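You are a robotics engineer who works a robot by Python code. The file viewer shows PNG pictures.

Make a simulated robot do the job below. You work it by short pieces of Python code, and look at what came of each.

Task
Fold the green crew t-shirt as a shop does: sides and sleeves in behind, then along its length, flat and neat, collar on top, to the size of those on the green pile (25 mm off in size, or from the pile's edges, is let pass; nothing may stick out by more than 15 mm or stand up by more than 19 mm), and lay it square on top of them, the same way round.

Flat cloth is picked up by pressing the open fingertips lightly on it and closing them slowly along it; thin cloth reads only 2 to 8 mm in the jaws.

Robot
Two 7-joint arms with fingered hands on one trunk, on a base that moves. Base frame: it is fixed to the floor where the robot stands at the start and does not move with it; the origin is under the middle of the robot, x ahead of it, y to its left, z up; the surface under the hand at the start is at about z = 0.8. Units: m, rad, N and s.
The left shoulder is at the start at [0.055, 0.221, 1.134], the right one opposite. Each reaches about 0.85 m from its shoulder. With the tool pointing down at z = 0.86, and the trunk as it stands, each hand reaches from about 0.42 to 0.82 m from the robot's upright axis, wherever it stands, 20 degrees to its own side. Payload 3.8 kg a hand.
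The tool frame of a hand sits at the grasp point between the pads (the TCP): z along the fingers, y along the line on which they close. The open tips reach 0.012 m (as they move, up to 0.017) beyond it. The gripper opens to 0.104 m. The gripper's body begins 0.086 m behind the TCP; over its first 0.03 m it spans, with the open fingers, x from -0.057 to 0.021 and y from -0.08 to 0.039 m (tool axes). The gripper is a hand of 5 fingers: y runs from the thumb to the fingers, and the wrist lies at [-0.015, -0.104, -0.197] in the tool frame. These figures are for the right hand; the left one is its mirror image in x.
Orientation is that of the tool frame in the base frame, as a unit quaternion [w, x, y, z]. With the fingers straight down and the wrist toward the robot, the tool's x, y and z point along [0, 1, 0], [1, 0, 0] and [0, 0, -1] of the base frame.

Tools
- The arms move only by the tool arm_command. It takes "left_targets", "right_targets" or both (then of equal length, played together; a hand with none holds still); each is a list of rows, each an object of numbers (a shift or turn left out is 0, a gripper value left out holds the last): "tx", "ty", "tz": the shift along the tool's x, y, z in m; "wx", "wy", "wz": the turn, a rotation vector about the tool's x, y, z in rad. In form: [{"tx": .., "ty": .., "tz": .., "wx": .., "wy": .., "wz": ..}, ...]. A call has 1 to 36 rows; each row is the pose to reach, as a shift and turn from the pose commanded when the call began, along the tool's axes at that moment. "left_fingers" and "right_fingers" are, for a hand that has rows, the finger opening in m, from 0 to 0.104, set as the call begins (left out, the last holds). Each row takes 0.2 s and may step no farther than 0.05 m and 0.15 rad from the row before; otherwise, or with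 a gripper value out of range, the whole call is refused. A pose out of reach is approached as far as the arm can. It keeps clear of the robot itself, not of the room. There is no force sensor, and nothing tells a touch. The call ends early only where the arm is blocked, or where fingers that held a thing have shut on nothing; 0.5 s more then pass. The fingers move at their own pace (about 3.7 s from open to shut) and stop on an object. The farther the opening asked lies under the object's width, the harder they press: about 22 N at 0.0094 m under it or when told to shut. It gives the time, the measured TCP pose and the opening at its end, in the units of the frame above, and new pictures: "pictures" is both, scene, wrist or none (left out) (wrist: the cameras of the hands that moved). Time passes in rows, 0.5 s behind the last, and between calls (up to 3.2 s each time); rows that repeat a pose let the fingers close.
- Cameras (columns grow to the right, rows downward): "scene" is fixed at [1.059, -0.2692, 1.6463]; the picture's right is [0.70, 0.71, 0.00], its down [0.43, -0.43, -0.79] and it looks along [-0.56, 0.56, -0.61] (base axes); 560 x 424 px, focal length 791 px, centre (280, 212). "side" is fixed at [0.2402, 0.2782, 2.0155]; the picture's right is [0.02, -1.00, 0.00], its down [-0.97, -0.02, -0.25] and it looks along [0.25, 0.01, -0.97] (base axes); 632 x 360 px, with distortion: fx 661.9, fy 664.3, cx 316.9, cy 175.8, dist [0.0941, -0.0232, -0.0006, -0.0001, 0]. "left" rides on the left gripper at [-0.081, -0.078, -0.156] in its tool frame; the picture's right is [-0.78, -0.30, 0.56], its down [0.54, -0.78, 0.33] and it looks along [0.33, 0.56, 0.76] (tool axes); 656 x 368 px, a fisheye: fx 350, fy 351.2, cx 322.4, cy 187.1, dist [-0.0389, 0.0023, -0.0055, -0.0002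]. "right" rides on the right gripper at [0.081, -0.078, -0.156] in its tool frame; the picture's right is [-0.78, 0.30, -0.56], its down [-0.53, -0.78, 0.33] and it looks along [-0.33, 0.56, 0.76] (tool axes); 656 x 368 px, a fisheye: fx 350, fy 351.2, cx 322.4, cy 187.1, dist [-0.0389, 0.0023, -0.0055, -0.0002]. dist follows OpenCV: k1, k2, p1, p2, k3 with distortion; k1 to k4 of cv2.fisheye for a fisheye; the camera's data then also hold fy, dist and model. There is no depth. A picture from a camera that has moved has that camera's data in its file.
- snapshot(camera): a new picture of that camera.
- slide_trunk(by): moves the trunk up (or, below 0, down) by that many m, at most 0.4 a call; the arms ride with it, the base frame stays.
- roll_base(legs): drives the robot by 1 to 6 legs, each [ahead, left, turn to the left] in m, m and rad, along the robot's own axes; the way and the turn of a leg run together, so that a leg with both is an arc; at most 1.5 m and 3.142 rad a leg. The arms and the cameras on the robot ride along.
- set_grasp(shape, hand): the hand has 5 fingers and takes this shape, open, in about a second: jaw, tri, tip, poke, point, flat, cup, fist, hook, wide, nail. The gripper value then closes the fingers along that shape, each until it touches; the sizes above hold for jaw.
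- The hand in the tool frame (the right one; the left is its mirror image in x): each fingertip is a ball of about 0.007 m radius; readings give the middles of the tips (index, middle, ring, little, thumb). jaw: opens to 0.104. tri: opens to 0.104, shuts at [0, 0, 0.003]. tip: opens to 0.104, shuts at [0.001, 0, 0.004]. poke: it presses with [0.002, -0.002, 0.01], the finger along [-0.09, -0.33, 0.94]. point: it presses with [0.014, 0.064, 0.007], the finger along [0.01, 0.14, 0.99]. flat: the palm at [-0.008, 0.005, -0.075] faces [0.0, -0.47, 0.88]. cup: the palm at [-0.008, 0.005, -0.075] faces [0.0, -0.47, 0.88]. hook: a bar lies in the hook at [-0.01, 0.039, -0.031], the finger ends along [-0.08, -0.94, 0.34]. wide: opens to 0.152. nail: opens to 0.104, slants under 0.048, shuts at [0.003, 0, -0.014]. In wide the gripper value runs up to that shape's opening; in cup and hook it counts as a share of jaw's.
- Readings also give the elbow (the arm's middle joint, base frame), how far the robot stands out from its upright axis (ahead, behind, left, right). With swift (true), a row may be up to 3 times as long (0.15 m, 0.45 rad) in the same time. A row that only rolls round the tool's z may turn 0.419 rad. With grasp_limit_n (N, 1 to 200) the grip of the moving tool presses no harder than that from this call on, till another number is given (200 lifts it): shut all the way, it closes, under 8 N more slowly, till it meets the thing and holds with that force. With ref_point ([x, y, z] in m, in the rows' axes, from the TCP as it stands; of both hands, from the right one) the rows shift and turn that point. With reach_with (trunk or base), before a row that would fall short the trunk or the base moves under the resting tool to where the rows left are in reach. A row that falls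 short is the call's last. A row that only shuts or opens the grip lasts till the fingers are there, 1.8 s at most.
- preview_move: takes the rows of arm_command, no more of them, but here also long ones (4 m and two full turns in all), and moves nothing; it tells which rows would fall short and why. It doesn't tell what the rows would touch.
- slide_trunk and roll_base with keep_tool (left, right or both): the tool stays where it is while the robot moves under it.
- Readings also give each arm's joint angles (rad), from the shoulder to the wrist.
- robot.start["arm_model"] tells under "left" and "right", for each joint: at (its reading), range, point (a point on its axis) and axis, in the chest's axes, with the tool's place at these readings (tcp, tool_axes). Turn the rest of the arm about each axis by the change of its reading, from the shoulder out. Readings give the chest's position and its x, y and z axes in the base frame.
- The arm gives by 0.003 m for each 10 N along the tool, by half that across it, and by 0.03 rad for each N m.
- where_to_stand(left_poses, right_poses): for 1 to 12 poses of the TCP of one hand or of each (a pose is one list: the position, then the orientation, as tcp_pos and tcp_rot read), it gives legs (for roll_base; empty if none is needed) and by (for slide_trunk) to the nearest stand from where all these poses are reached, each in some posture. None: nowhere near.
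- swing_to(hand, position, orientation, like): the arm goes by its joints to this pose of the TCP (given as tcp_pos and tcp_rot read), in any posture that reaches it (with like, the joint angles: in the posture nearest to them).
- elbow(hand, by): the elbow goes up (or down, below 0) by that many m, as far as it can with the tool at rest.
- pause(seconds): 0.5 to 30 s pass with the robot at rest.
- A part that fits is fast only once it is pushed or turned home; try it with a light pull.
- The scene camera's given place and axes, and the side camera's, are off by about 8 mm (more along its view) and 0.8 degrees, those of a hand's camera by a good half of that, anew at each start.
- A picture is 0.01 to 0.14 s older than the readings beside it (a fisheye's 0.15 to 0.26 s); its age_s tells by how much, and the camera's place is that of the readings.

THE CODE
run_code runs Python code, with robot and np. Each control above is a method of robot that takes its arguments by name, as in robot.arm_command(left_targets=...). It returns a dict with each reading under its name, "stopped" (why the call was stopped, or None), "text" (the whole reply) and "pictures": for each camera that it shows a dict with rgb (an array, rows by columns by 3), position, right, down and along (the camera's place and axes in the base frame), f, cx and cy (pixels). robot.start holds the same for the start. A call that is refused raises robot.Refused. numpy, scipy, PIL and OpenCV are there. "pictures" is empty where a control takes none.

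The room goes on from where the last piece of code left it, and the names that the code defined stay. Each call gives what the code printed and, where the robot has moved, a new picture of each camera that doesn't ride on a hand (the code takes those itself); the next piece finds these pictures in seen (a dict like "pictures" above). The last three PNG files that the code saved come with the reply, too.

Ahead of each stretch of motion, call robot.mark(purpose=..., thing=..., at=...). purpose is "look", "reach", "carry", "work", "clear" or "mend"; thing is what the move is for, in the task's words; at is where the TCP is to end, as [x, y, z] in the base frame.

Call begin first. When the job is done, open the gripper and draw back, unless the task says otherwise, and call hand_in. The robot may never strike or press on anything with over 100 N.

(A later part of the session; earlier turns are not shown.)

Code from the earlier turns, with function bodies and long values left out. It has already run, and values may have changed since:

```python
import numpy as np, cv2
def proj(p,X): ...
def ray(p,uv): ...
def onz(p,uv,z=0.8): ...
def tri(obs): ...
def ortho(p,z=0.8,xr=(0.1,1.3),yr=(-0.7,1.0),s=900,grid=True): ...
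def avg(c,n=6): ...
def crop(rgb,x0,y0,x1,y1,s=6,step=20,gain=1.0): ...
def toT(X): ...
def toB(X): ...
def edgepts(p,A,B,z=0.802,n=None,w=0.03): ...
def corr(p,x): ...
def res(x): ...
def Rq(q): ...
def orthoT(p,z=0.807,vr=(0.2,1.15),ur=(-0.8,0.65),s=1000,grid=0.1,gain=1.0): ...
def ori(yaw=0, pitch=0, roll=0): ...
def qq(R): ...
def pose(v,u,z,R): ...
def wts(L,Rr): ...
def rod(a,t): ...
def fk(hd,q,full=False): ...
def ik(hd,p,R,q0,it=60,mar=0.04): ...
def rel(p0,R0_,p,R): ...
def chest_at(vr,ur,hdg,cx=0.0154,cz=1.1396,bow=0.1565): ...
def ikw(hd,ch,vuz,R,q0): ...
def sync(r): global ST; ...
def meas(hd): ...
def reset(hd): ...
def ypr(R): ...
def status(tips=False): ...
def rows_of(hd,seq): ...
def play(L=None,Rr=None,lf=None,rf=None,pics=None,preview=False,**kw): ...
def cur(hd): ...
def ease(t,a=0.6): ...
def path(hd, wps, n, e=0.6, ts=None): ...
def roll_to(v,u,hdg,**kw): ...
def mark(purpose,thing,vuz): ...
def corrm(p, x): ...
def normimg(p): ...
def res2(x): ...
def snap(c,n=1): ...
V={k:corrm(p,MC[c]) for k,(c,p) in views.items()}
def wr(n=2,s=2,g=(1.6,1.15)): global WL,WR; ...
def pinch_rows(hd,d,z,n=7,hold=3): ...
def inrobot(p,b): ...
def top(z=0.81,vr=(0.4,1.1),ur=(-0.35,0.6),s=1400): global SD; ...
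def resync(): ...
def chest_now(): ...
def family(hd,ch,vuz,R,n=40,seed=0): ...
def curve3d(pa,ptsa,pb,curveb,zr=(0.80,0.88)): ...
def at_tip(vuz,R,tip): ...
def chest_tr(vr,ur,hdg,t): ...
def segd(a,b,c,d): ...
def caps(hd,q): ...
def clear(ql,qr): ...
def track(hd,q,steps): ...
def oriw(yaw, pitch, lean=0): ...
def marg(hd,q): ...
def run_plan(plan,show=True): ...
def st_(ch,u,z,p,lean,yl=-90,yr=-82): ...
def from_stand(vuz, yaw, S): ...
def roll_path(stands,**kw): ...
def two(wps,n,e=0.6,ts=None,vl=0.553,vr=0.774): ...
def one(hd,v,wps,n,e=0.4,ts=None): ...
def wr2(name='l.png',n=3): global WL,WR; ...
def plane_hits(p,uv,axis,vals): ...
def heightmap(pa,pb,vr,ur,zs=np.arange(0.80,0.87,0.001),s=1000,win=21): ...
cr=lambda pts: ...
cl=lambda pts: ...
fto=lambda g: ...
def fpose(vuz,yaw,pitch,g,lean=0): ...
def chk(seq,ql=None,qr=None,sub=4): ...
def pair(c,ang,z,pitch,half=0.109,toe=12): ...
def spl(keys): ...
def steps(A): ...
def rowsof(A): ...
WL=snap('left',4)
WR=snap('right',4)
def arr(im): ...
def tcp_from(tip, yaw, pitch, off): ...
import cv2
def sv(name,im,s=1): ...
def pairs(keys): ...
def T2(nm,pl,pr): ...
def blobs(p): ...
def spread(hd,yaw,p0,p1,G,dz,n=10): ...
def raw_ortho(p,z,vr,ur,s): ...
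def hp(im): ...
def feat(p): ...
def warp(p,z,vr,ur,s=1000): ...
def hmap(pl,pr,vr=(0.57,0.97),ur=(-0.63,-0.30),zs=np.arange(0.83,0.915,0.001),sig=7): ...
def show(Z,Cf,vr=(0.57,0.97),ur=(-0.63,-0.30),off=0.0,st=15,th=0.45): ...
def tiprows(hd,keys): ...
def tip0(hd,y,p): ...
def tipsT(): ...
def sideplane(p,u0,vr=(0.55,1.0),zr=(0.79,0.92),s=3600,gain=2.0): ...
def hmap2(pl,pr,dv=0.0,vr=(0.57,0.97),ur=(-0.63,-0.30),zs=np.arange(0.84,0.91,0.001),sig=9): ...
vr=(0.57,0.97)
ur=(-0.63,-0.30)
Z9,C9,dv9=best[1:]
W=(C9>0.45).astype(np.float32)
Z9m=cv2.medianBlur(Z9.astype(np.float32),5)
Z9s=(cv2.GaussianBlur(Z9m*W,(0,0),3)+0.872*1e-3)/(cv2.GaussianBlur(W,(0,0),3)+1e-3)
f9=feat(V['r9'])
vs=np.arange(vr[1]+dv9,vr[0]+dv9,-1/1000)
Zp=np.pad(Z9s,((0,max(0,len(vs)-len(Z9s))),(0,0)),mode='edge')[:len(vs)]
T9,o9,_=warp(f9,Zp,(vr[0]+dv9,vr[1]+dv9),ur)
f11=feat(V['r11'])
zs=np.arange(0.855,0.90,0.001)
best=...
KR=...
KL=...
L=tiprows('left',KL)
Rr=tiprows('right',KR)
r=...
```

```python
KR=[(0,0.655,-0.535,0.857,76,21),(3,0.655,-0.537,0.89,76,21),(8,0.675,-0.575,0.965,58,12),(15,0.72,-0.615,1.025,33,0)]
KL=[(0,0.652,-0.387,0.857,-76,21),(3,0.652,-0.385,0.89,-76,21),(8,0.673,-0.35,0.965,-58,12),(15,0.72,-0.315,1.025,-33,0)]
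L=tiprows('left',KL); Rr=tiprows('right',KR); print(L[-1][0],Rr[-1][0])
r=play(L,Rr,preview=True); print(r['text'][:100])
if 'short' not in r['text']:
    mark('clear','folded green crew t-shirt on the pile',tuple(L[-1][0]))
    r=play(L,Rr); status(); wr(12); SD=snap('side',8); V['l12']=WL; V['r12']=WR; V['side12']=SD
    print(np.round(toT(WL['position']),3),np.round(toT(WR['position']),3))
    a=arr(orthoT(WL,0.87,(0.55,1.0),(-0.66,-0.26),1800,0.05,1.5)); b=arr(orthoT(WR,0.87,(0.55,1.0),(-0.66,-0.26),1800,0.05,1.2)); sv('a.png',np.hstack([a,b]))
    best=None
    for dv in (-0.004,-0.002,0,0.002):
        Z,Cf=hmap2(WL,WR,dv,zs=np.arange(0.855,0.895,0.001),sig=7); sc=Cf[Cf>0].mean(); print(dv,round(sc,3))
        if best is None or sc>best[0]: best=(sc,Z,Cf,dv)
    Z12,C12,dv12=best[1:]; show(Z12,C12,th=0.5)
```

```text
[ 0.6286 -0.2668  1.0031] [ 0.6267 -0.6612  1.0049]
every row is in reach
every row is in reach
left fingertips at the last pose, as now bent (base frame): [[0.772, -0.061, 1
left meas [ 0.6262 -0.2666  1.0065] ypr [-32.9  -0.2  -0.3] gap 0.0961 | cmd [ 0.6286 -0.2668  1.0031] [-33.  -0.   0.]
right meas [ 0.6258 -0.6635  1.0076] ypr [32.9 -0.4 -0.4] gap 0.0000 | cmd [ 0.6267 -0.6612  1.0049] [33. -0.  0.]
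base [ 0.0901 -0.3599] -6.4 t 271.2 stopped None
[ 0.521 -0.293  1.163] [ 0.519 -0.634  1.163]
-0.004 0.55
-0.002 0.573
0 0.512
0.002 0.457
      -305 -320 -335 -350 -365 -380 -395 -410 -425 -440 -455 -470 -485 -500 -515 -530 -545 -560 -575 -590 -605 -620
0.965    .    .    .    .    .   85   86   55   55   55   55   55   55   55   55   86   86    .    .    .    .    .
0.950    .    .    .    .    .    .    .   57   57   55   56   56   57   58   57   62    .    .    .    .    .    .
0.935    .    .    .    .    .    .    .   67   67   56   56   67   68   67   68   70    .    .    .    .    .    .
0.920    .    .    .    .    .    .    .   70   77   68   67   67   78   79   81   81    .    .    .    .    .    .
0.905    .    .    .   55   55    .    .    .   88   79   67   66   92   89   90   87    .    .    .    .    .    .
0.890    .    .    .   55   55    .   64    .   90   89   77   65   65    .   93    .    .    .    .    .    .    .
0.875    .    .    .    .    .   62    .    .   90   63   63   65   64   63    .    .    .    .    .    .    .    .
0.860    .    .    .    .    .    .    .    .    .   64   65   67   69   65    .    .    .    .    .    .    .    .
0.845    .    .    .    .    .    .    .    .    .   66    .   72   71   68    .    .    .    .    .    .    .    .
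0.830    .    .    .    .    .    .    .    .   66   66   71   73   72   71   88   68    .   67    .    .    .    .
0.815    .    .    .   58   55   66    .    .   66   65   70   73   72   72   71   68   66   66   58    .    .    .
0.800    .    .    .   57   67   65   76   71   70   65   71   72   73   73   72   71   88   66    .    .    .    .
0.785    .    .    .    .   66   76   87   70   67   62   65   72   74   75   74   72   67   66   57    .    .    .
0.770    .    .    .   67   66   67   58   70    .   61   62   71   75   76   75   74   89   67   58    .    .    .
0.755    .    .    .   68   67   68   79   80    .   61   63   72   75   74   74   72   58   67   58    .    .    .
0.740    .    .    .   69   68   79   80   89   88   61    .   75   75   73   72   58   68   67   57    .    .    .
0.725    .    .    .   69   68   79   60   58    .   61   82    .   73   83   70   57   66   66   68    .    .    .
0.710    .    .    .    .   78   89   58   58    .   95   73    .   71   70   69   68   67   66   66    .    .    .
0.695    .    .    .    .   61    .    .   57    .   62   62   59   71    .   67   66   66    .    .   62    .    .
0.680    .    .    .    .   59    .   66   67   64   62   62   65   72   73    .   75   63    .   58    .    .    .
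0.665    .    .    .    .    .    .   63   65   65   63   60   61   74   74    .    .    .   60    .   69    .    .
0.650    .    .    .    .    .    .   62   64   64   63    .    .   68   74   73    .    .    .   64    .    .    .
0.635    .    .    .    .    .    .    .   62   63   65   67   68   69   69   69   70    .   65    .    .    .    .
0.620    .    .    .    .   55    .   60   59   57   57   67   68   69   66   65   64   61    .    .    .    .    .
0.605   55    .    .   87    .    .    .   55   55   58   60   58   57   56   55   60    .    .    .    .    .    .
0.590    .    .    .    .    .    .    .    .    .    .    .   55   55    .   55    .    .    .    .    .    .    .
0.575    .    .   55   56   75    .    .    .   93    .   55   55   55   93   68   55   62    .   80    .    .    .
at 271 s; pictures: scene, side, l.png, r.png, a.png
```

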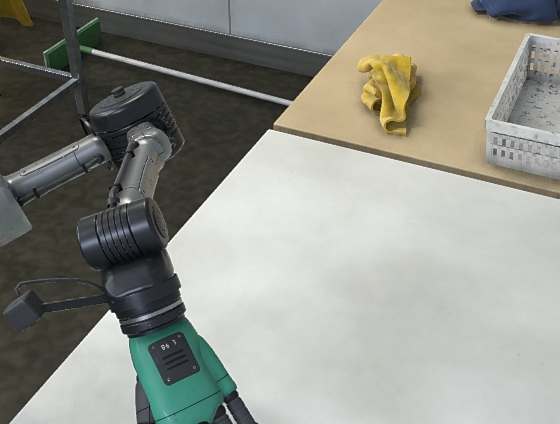

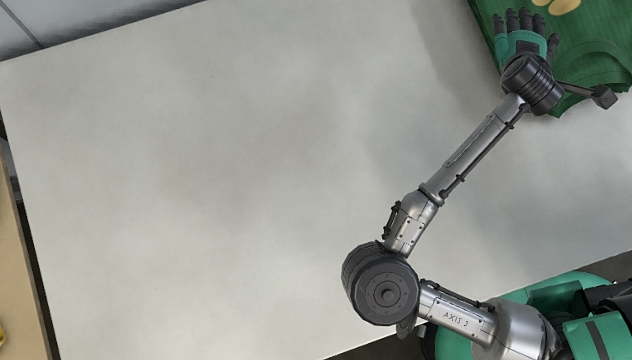

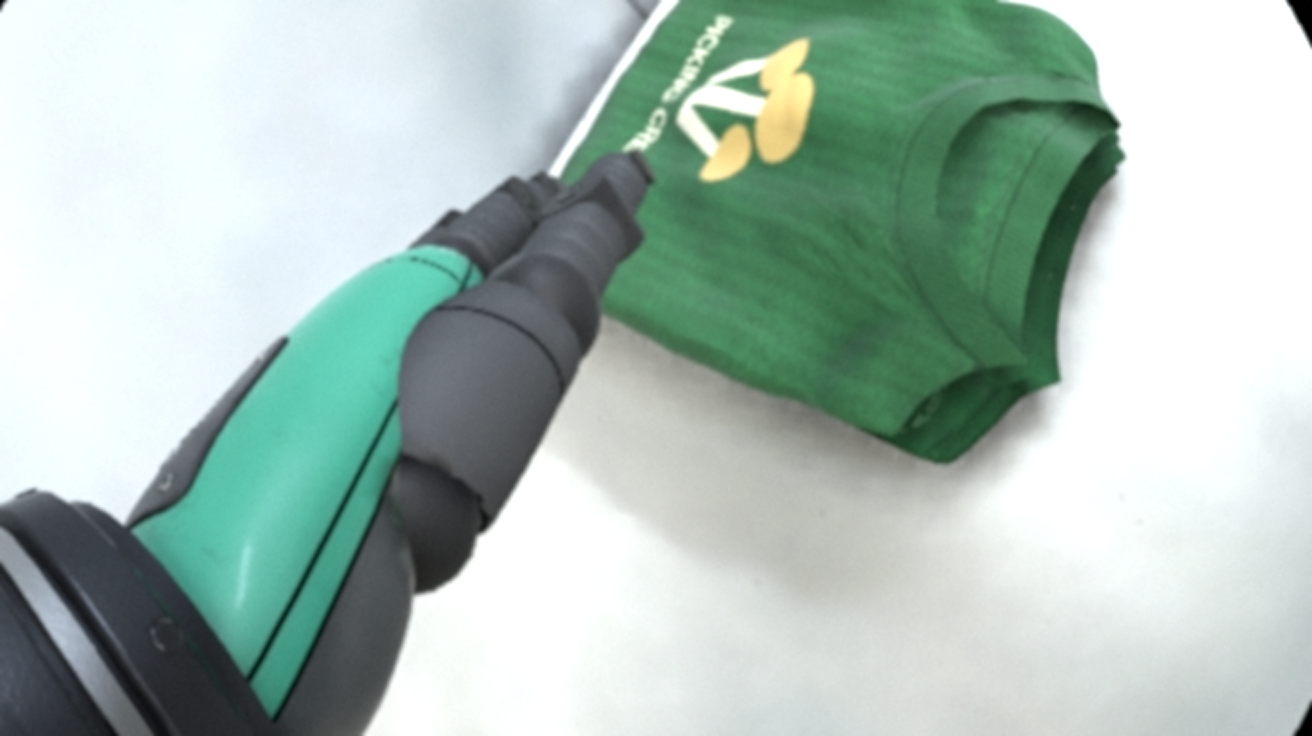

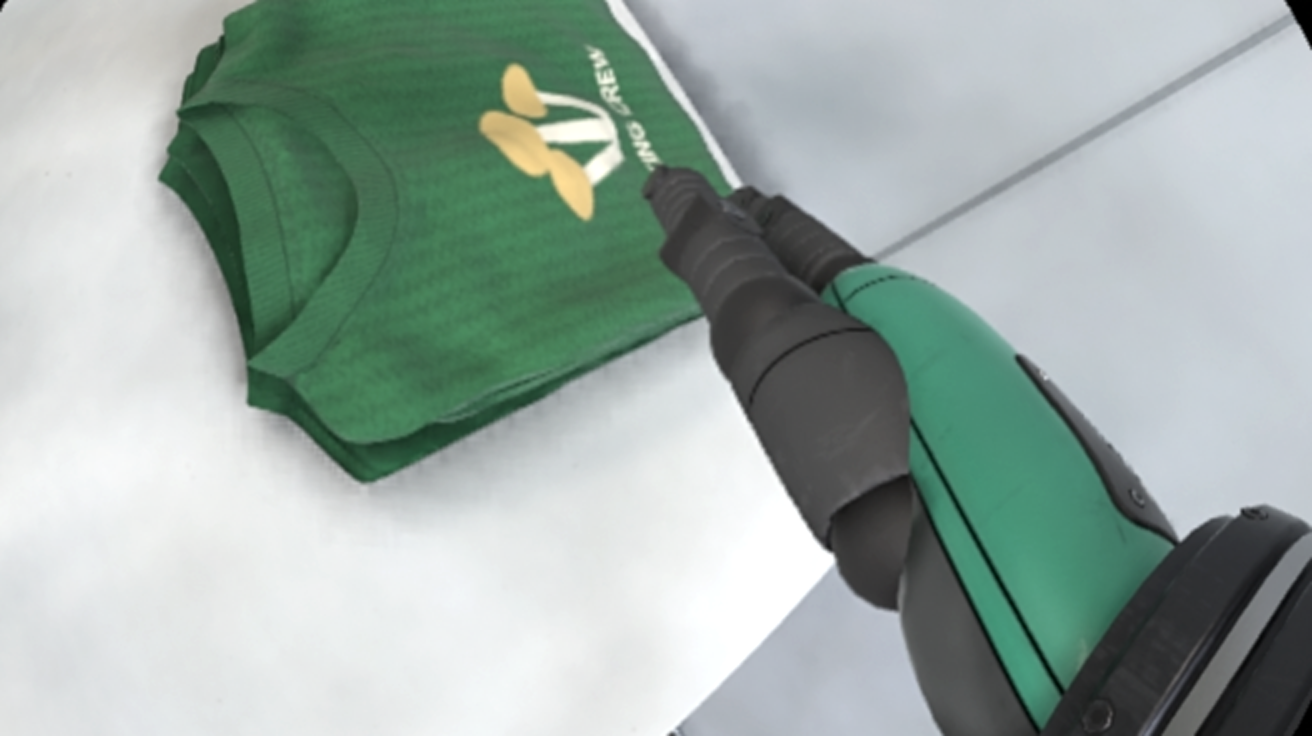

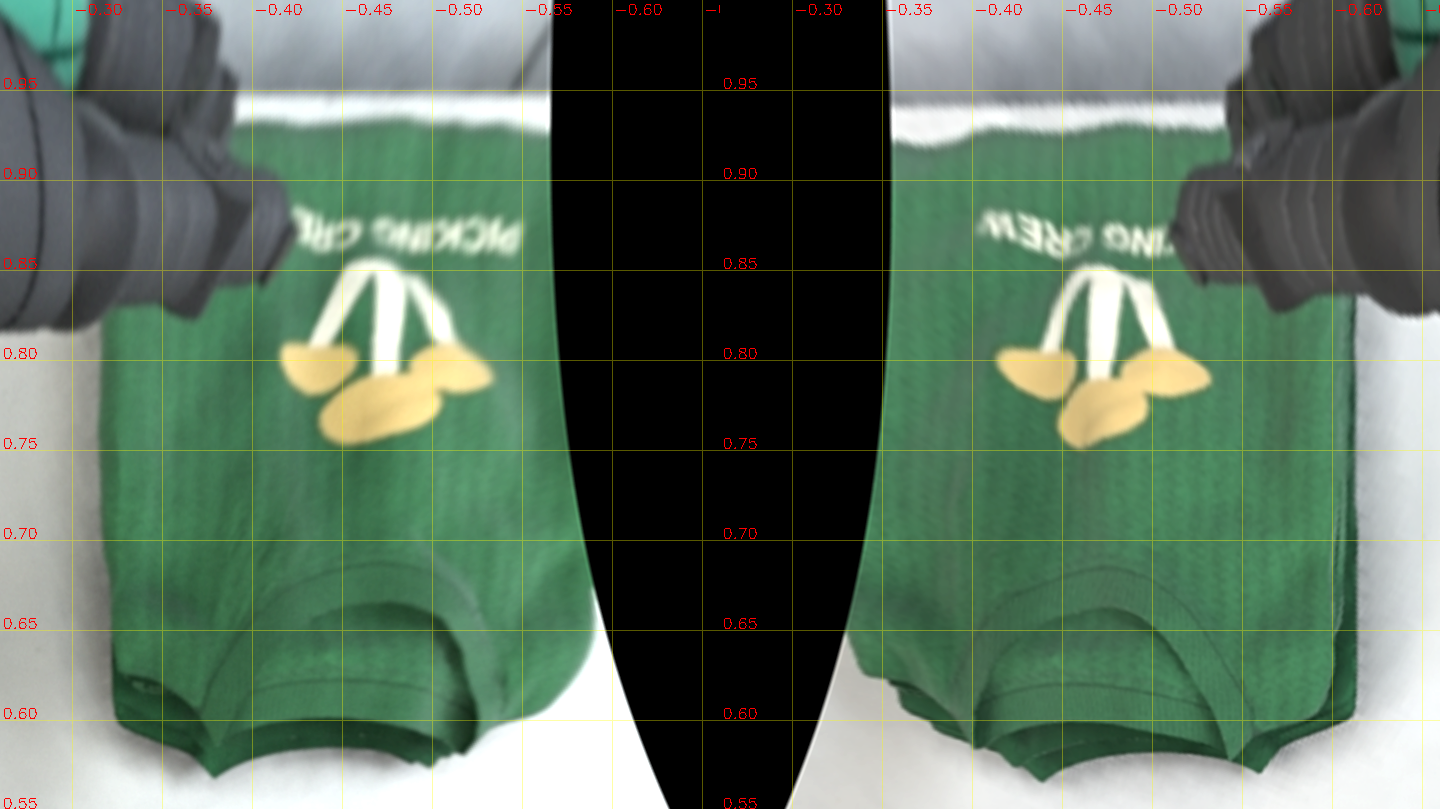

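```python
mark('clear','folded green crew t-shirt on the pile',(0.6286,-0.2668,1.003))
for h in ('left','right'):
    r=robot.set_grasp(shape='jaw',hand=h); sync(r)
status(); wr(8); SD=snap('side',6)
sv('a.png',np.hstack([arr(crop(V['side0']['rgb'],450,0,632,130,4,20,1.6)),arr(crop(SD['rgb'],450,0,632,130,4,20,1.6))]))
```

```text
left meas [ 0.6263 -0.2667  1.0064] ypr [-32.9  -0.1  -0.2] gap 0.0992 | cmd [ 0.6286 -0.2668  1.0031] [-33.  -0.   0.]
right meas [ 0.6257 -0.6636  1.0074] ypr [32.9 -0.4 -0.4] gap 0.0989 | cmd [ 0.6267 -0.6612  1.0049] [33. -0.  0.]
base [ 0.0901 -0.3599] -6.4 t 273.0 stopped None
at 273 s; pictures: scene, side, l.png, r.png, a.png
```

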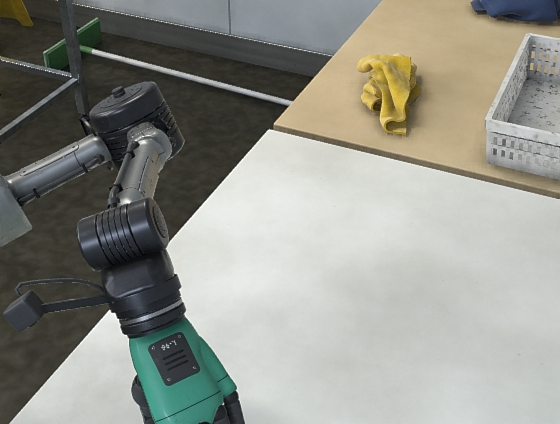

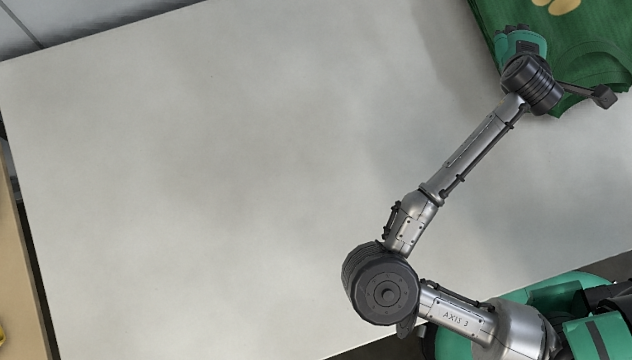

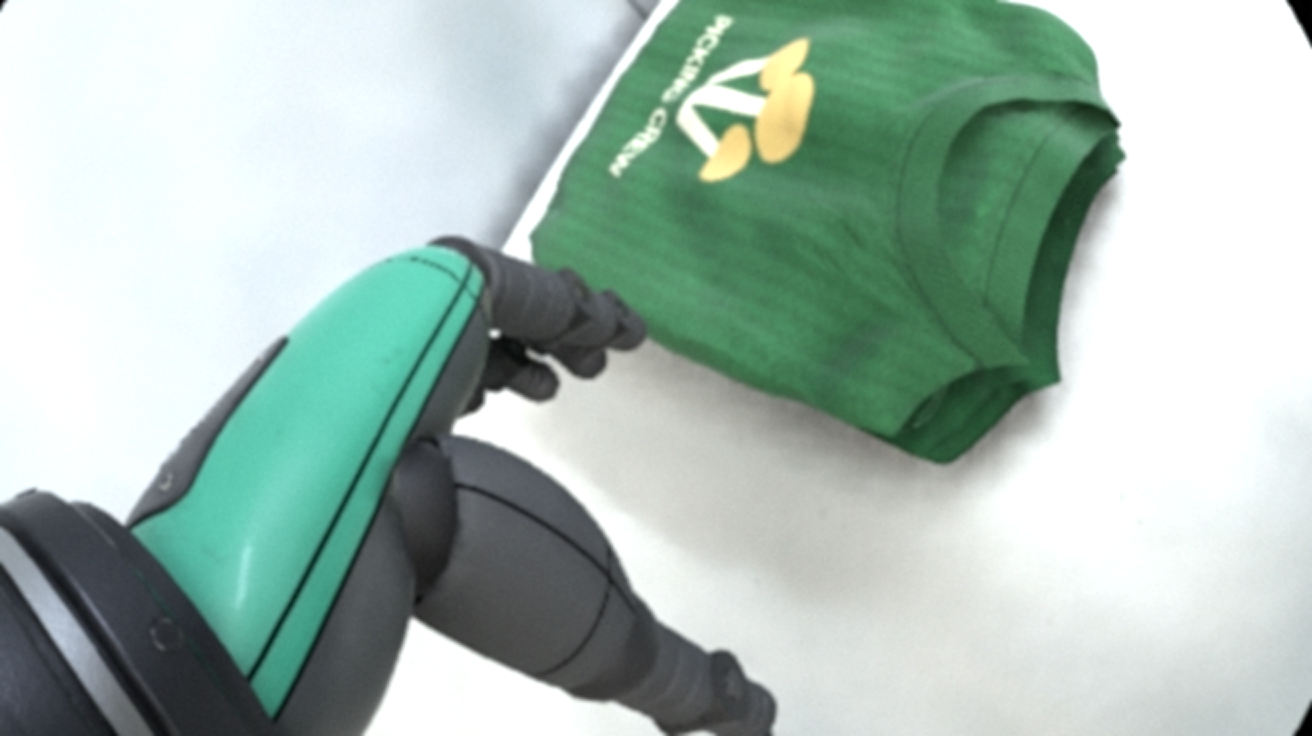

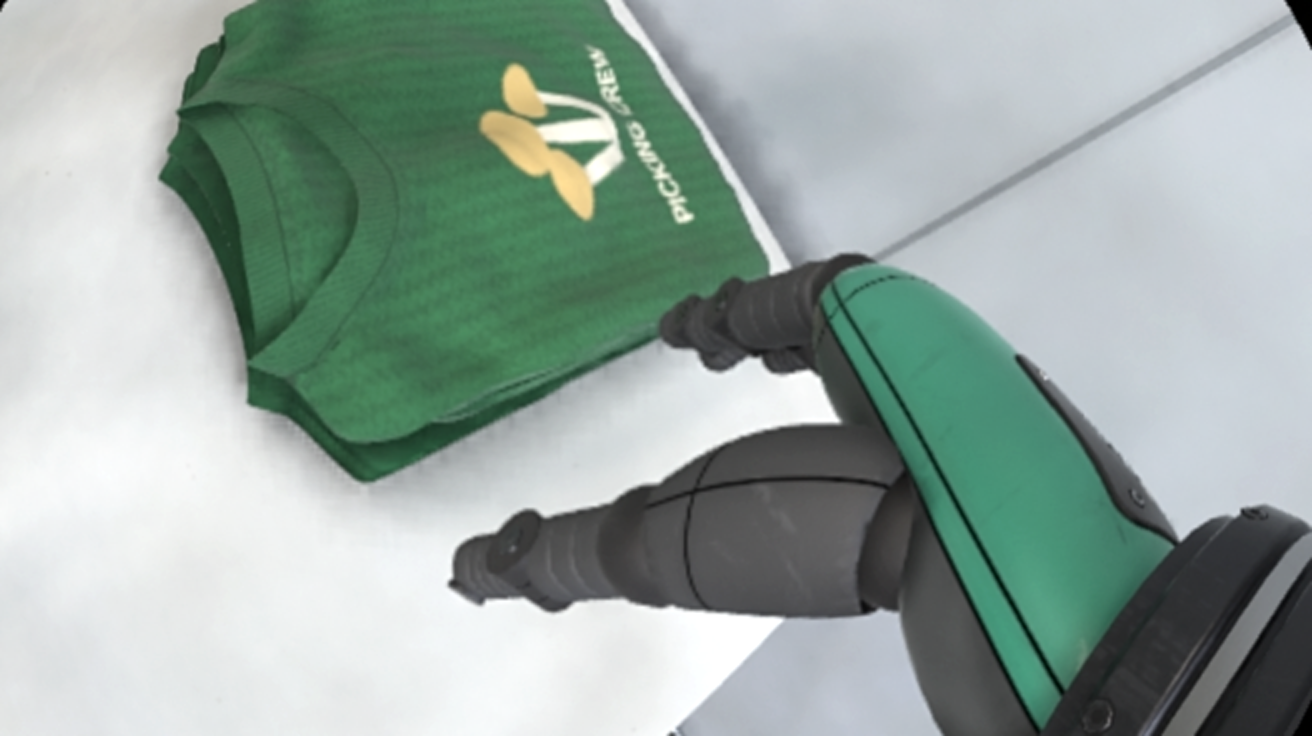

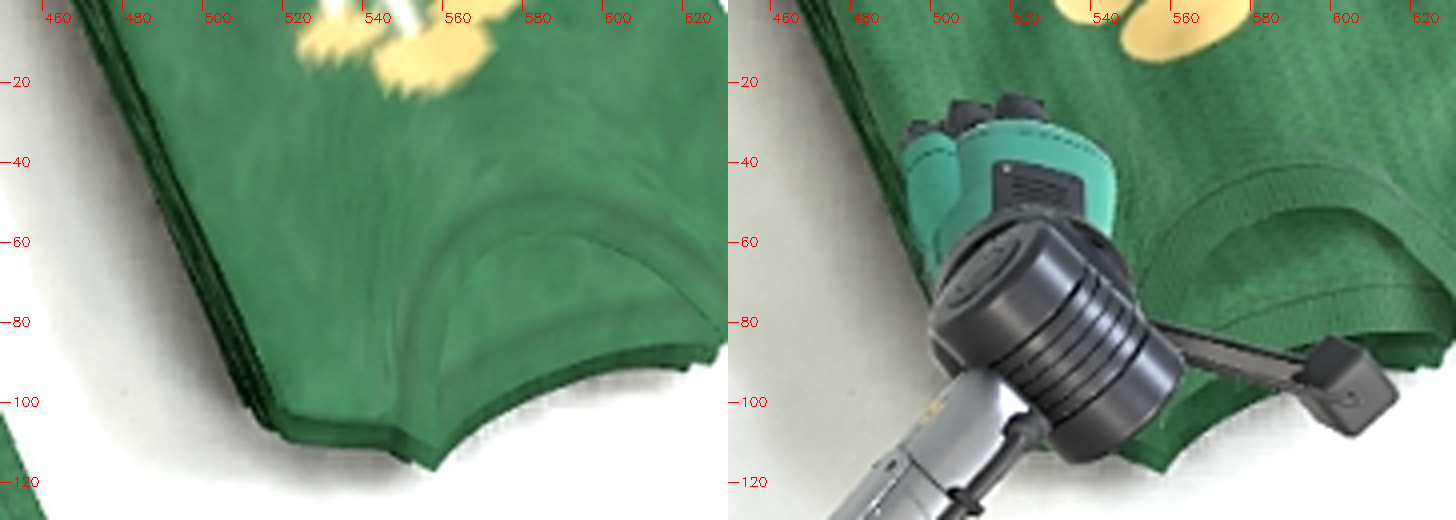

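Request:
hand_in()

```text
Handed in.
```

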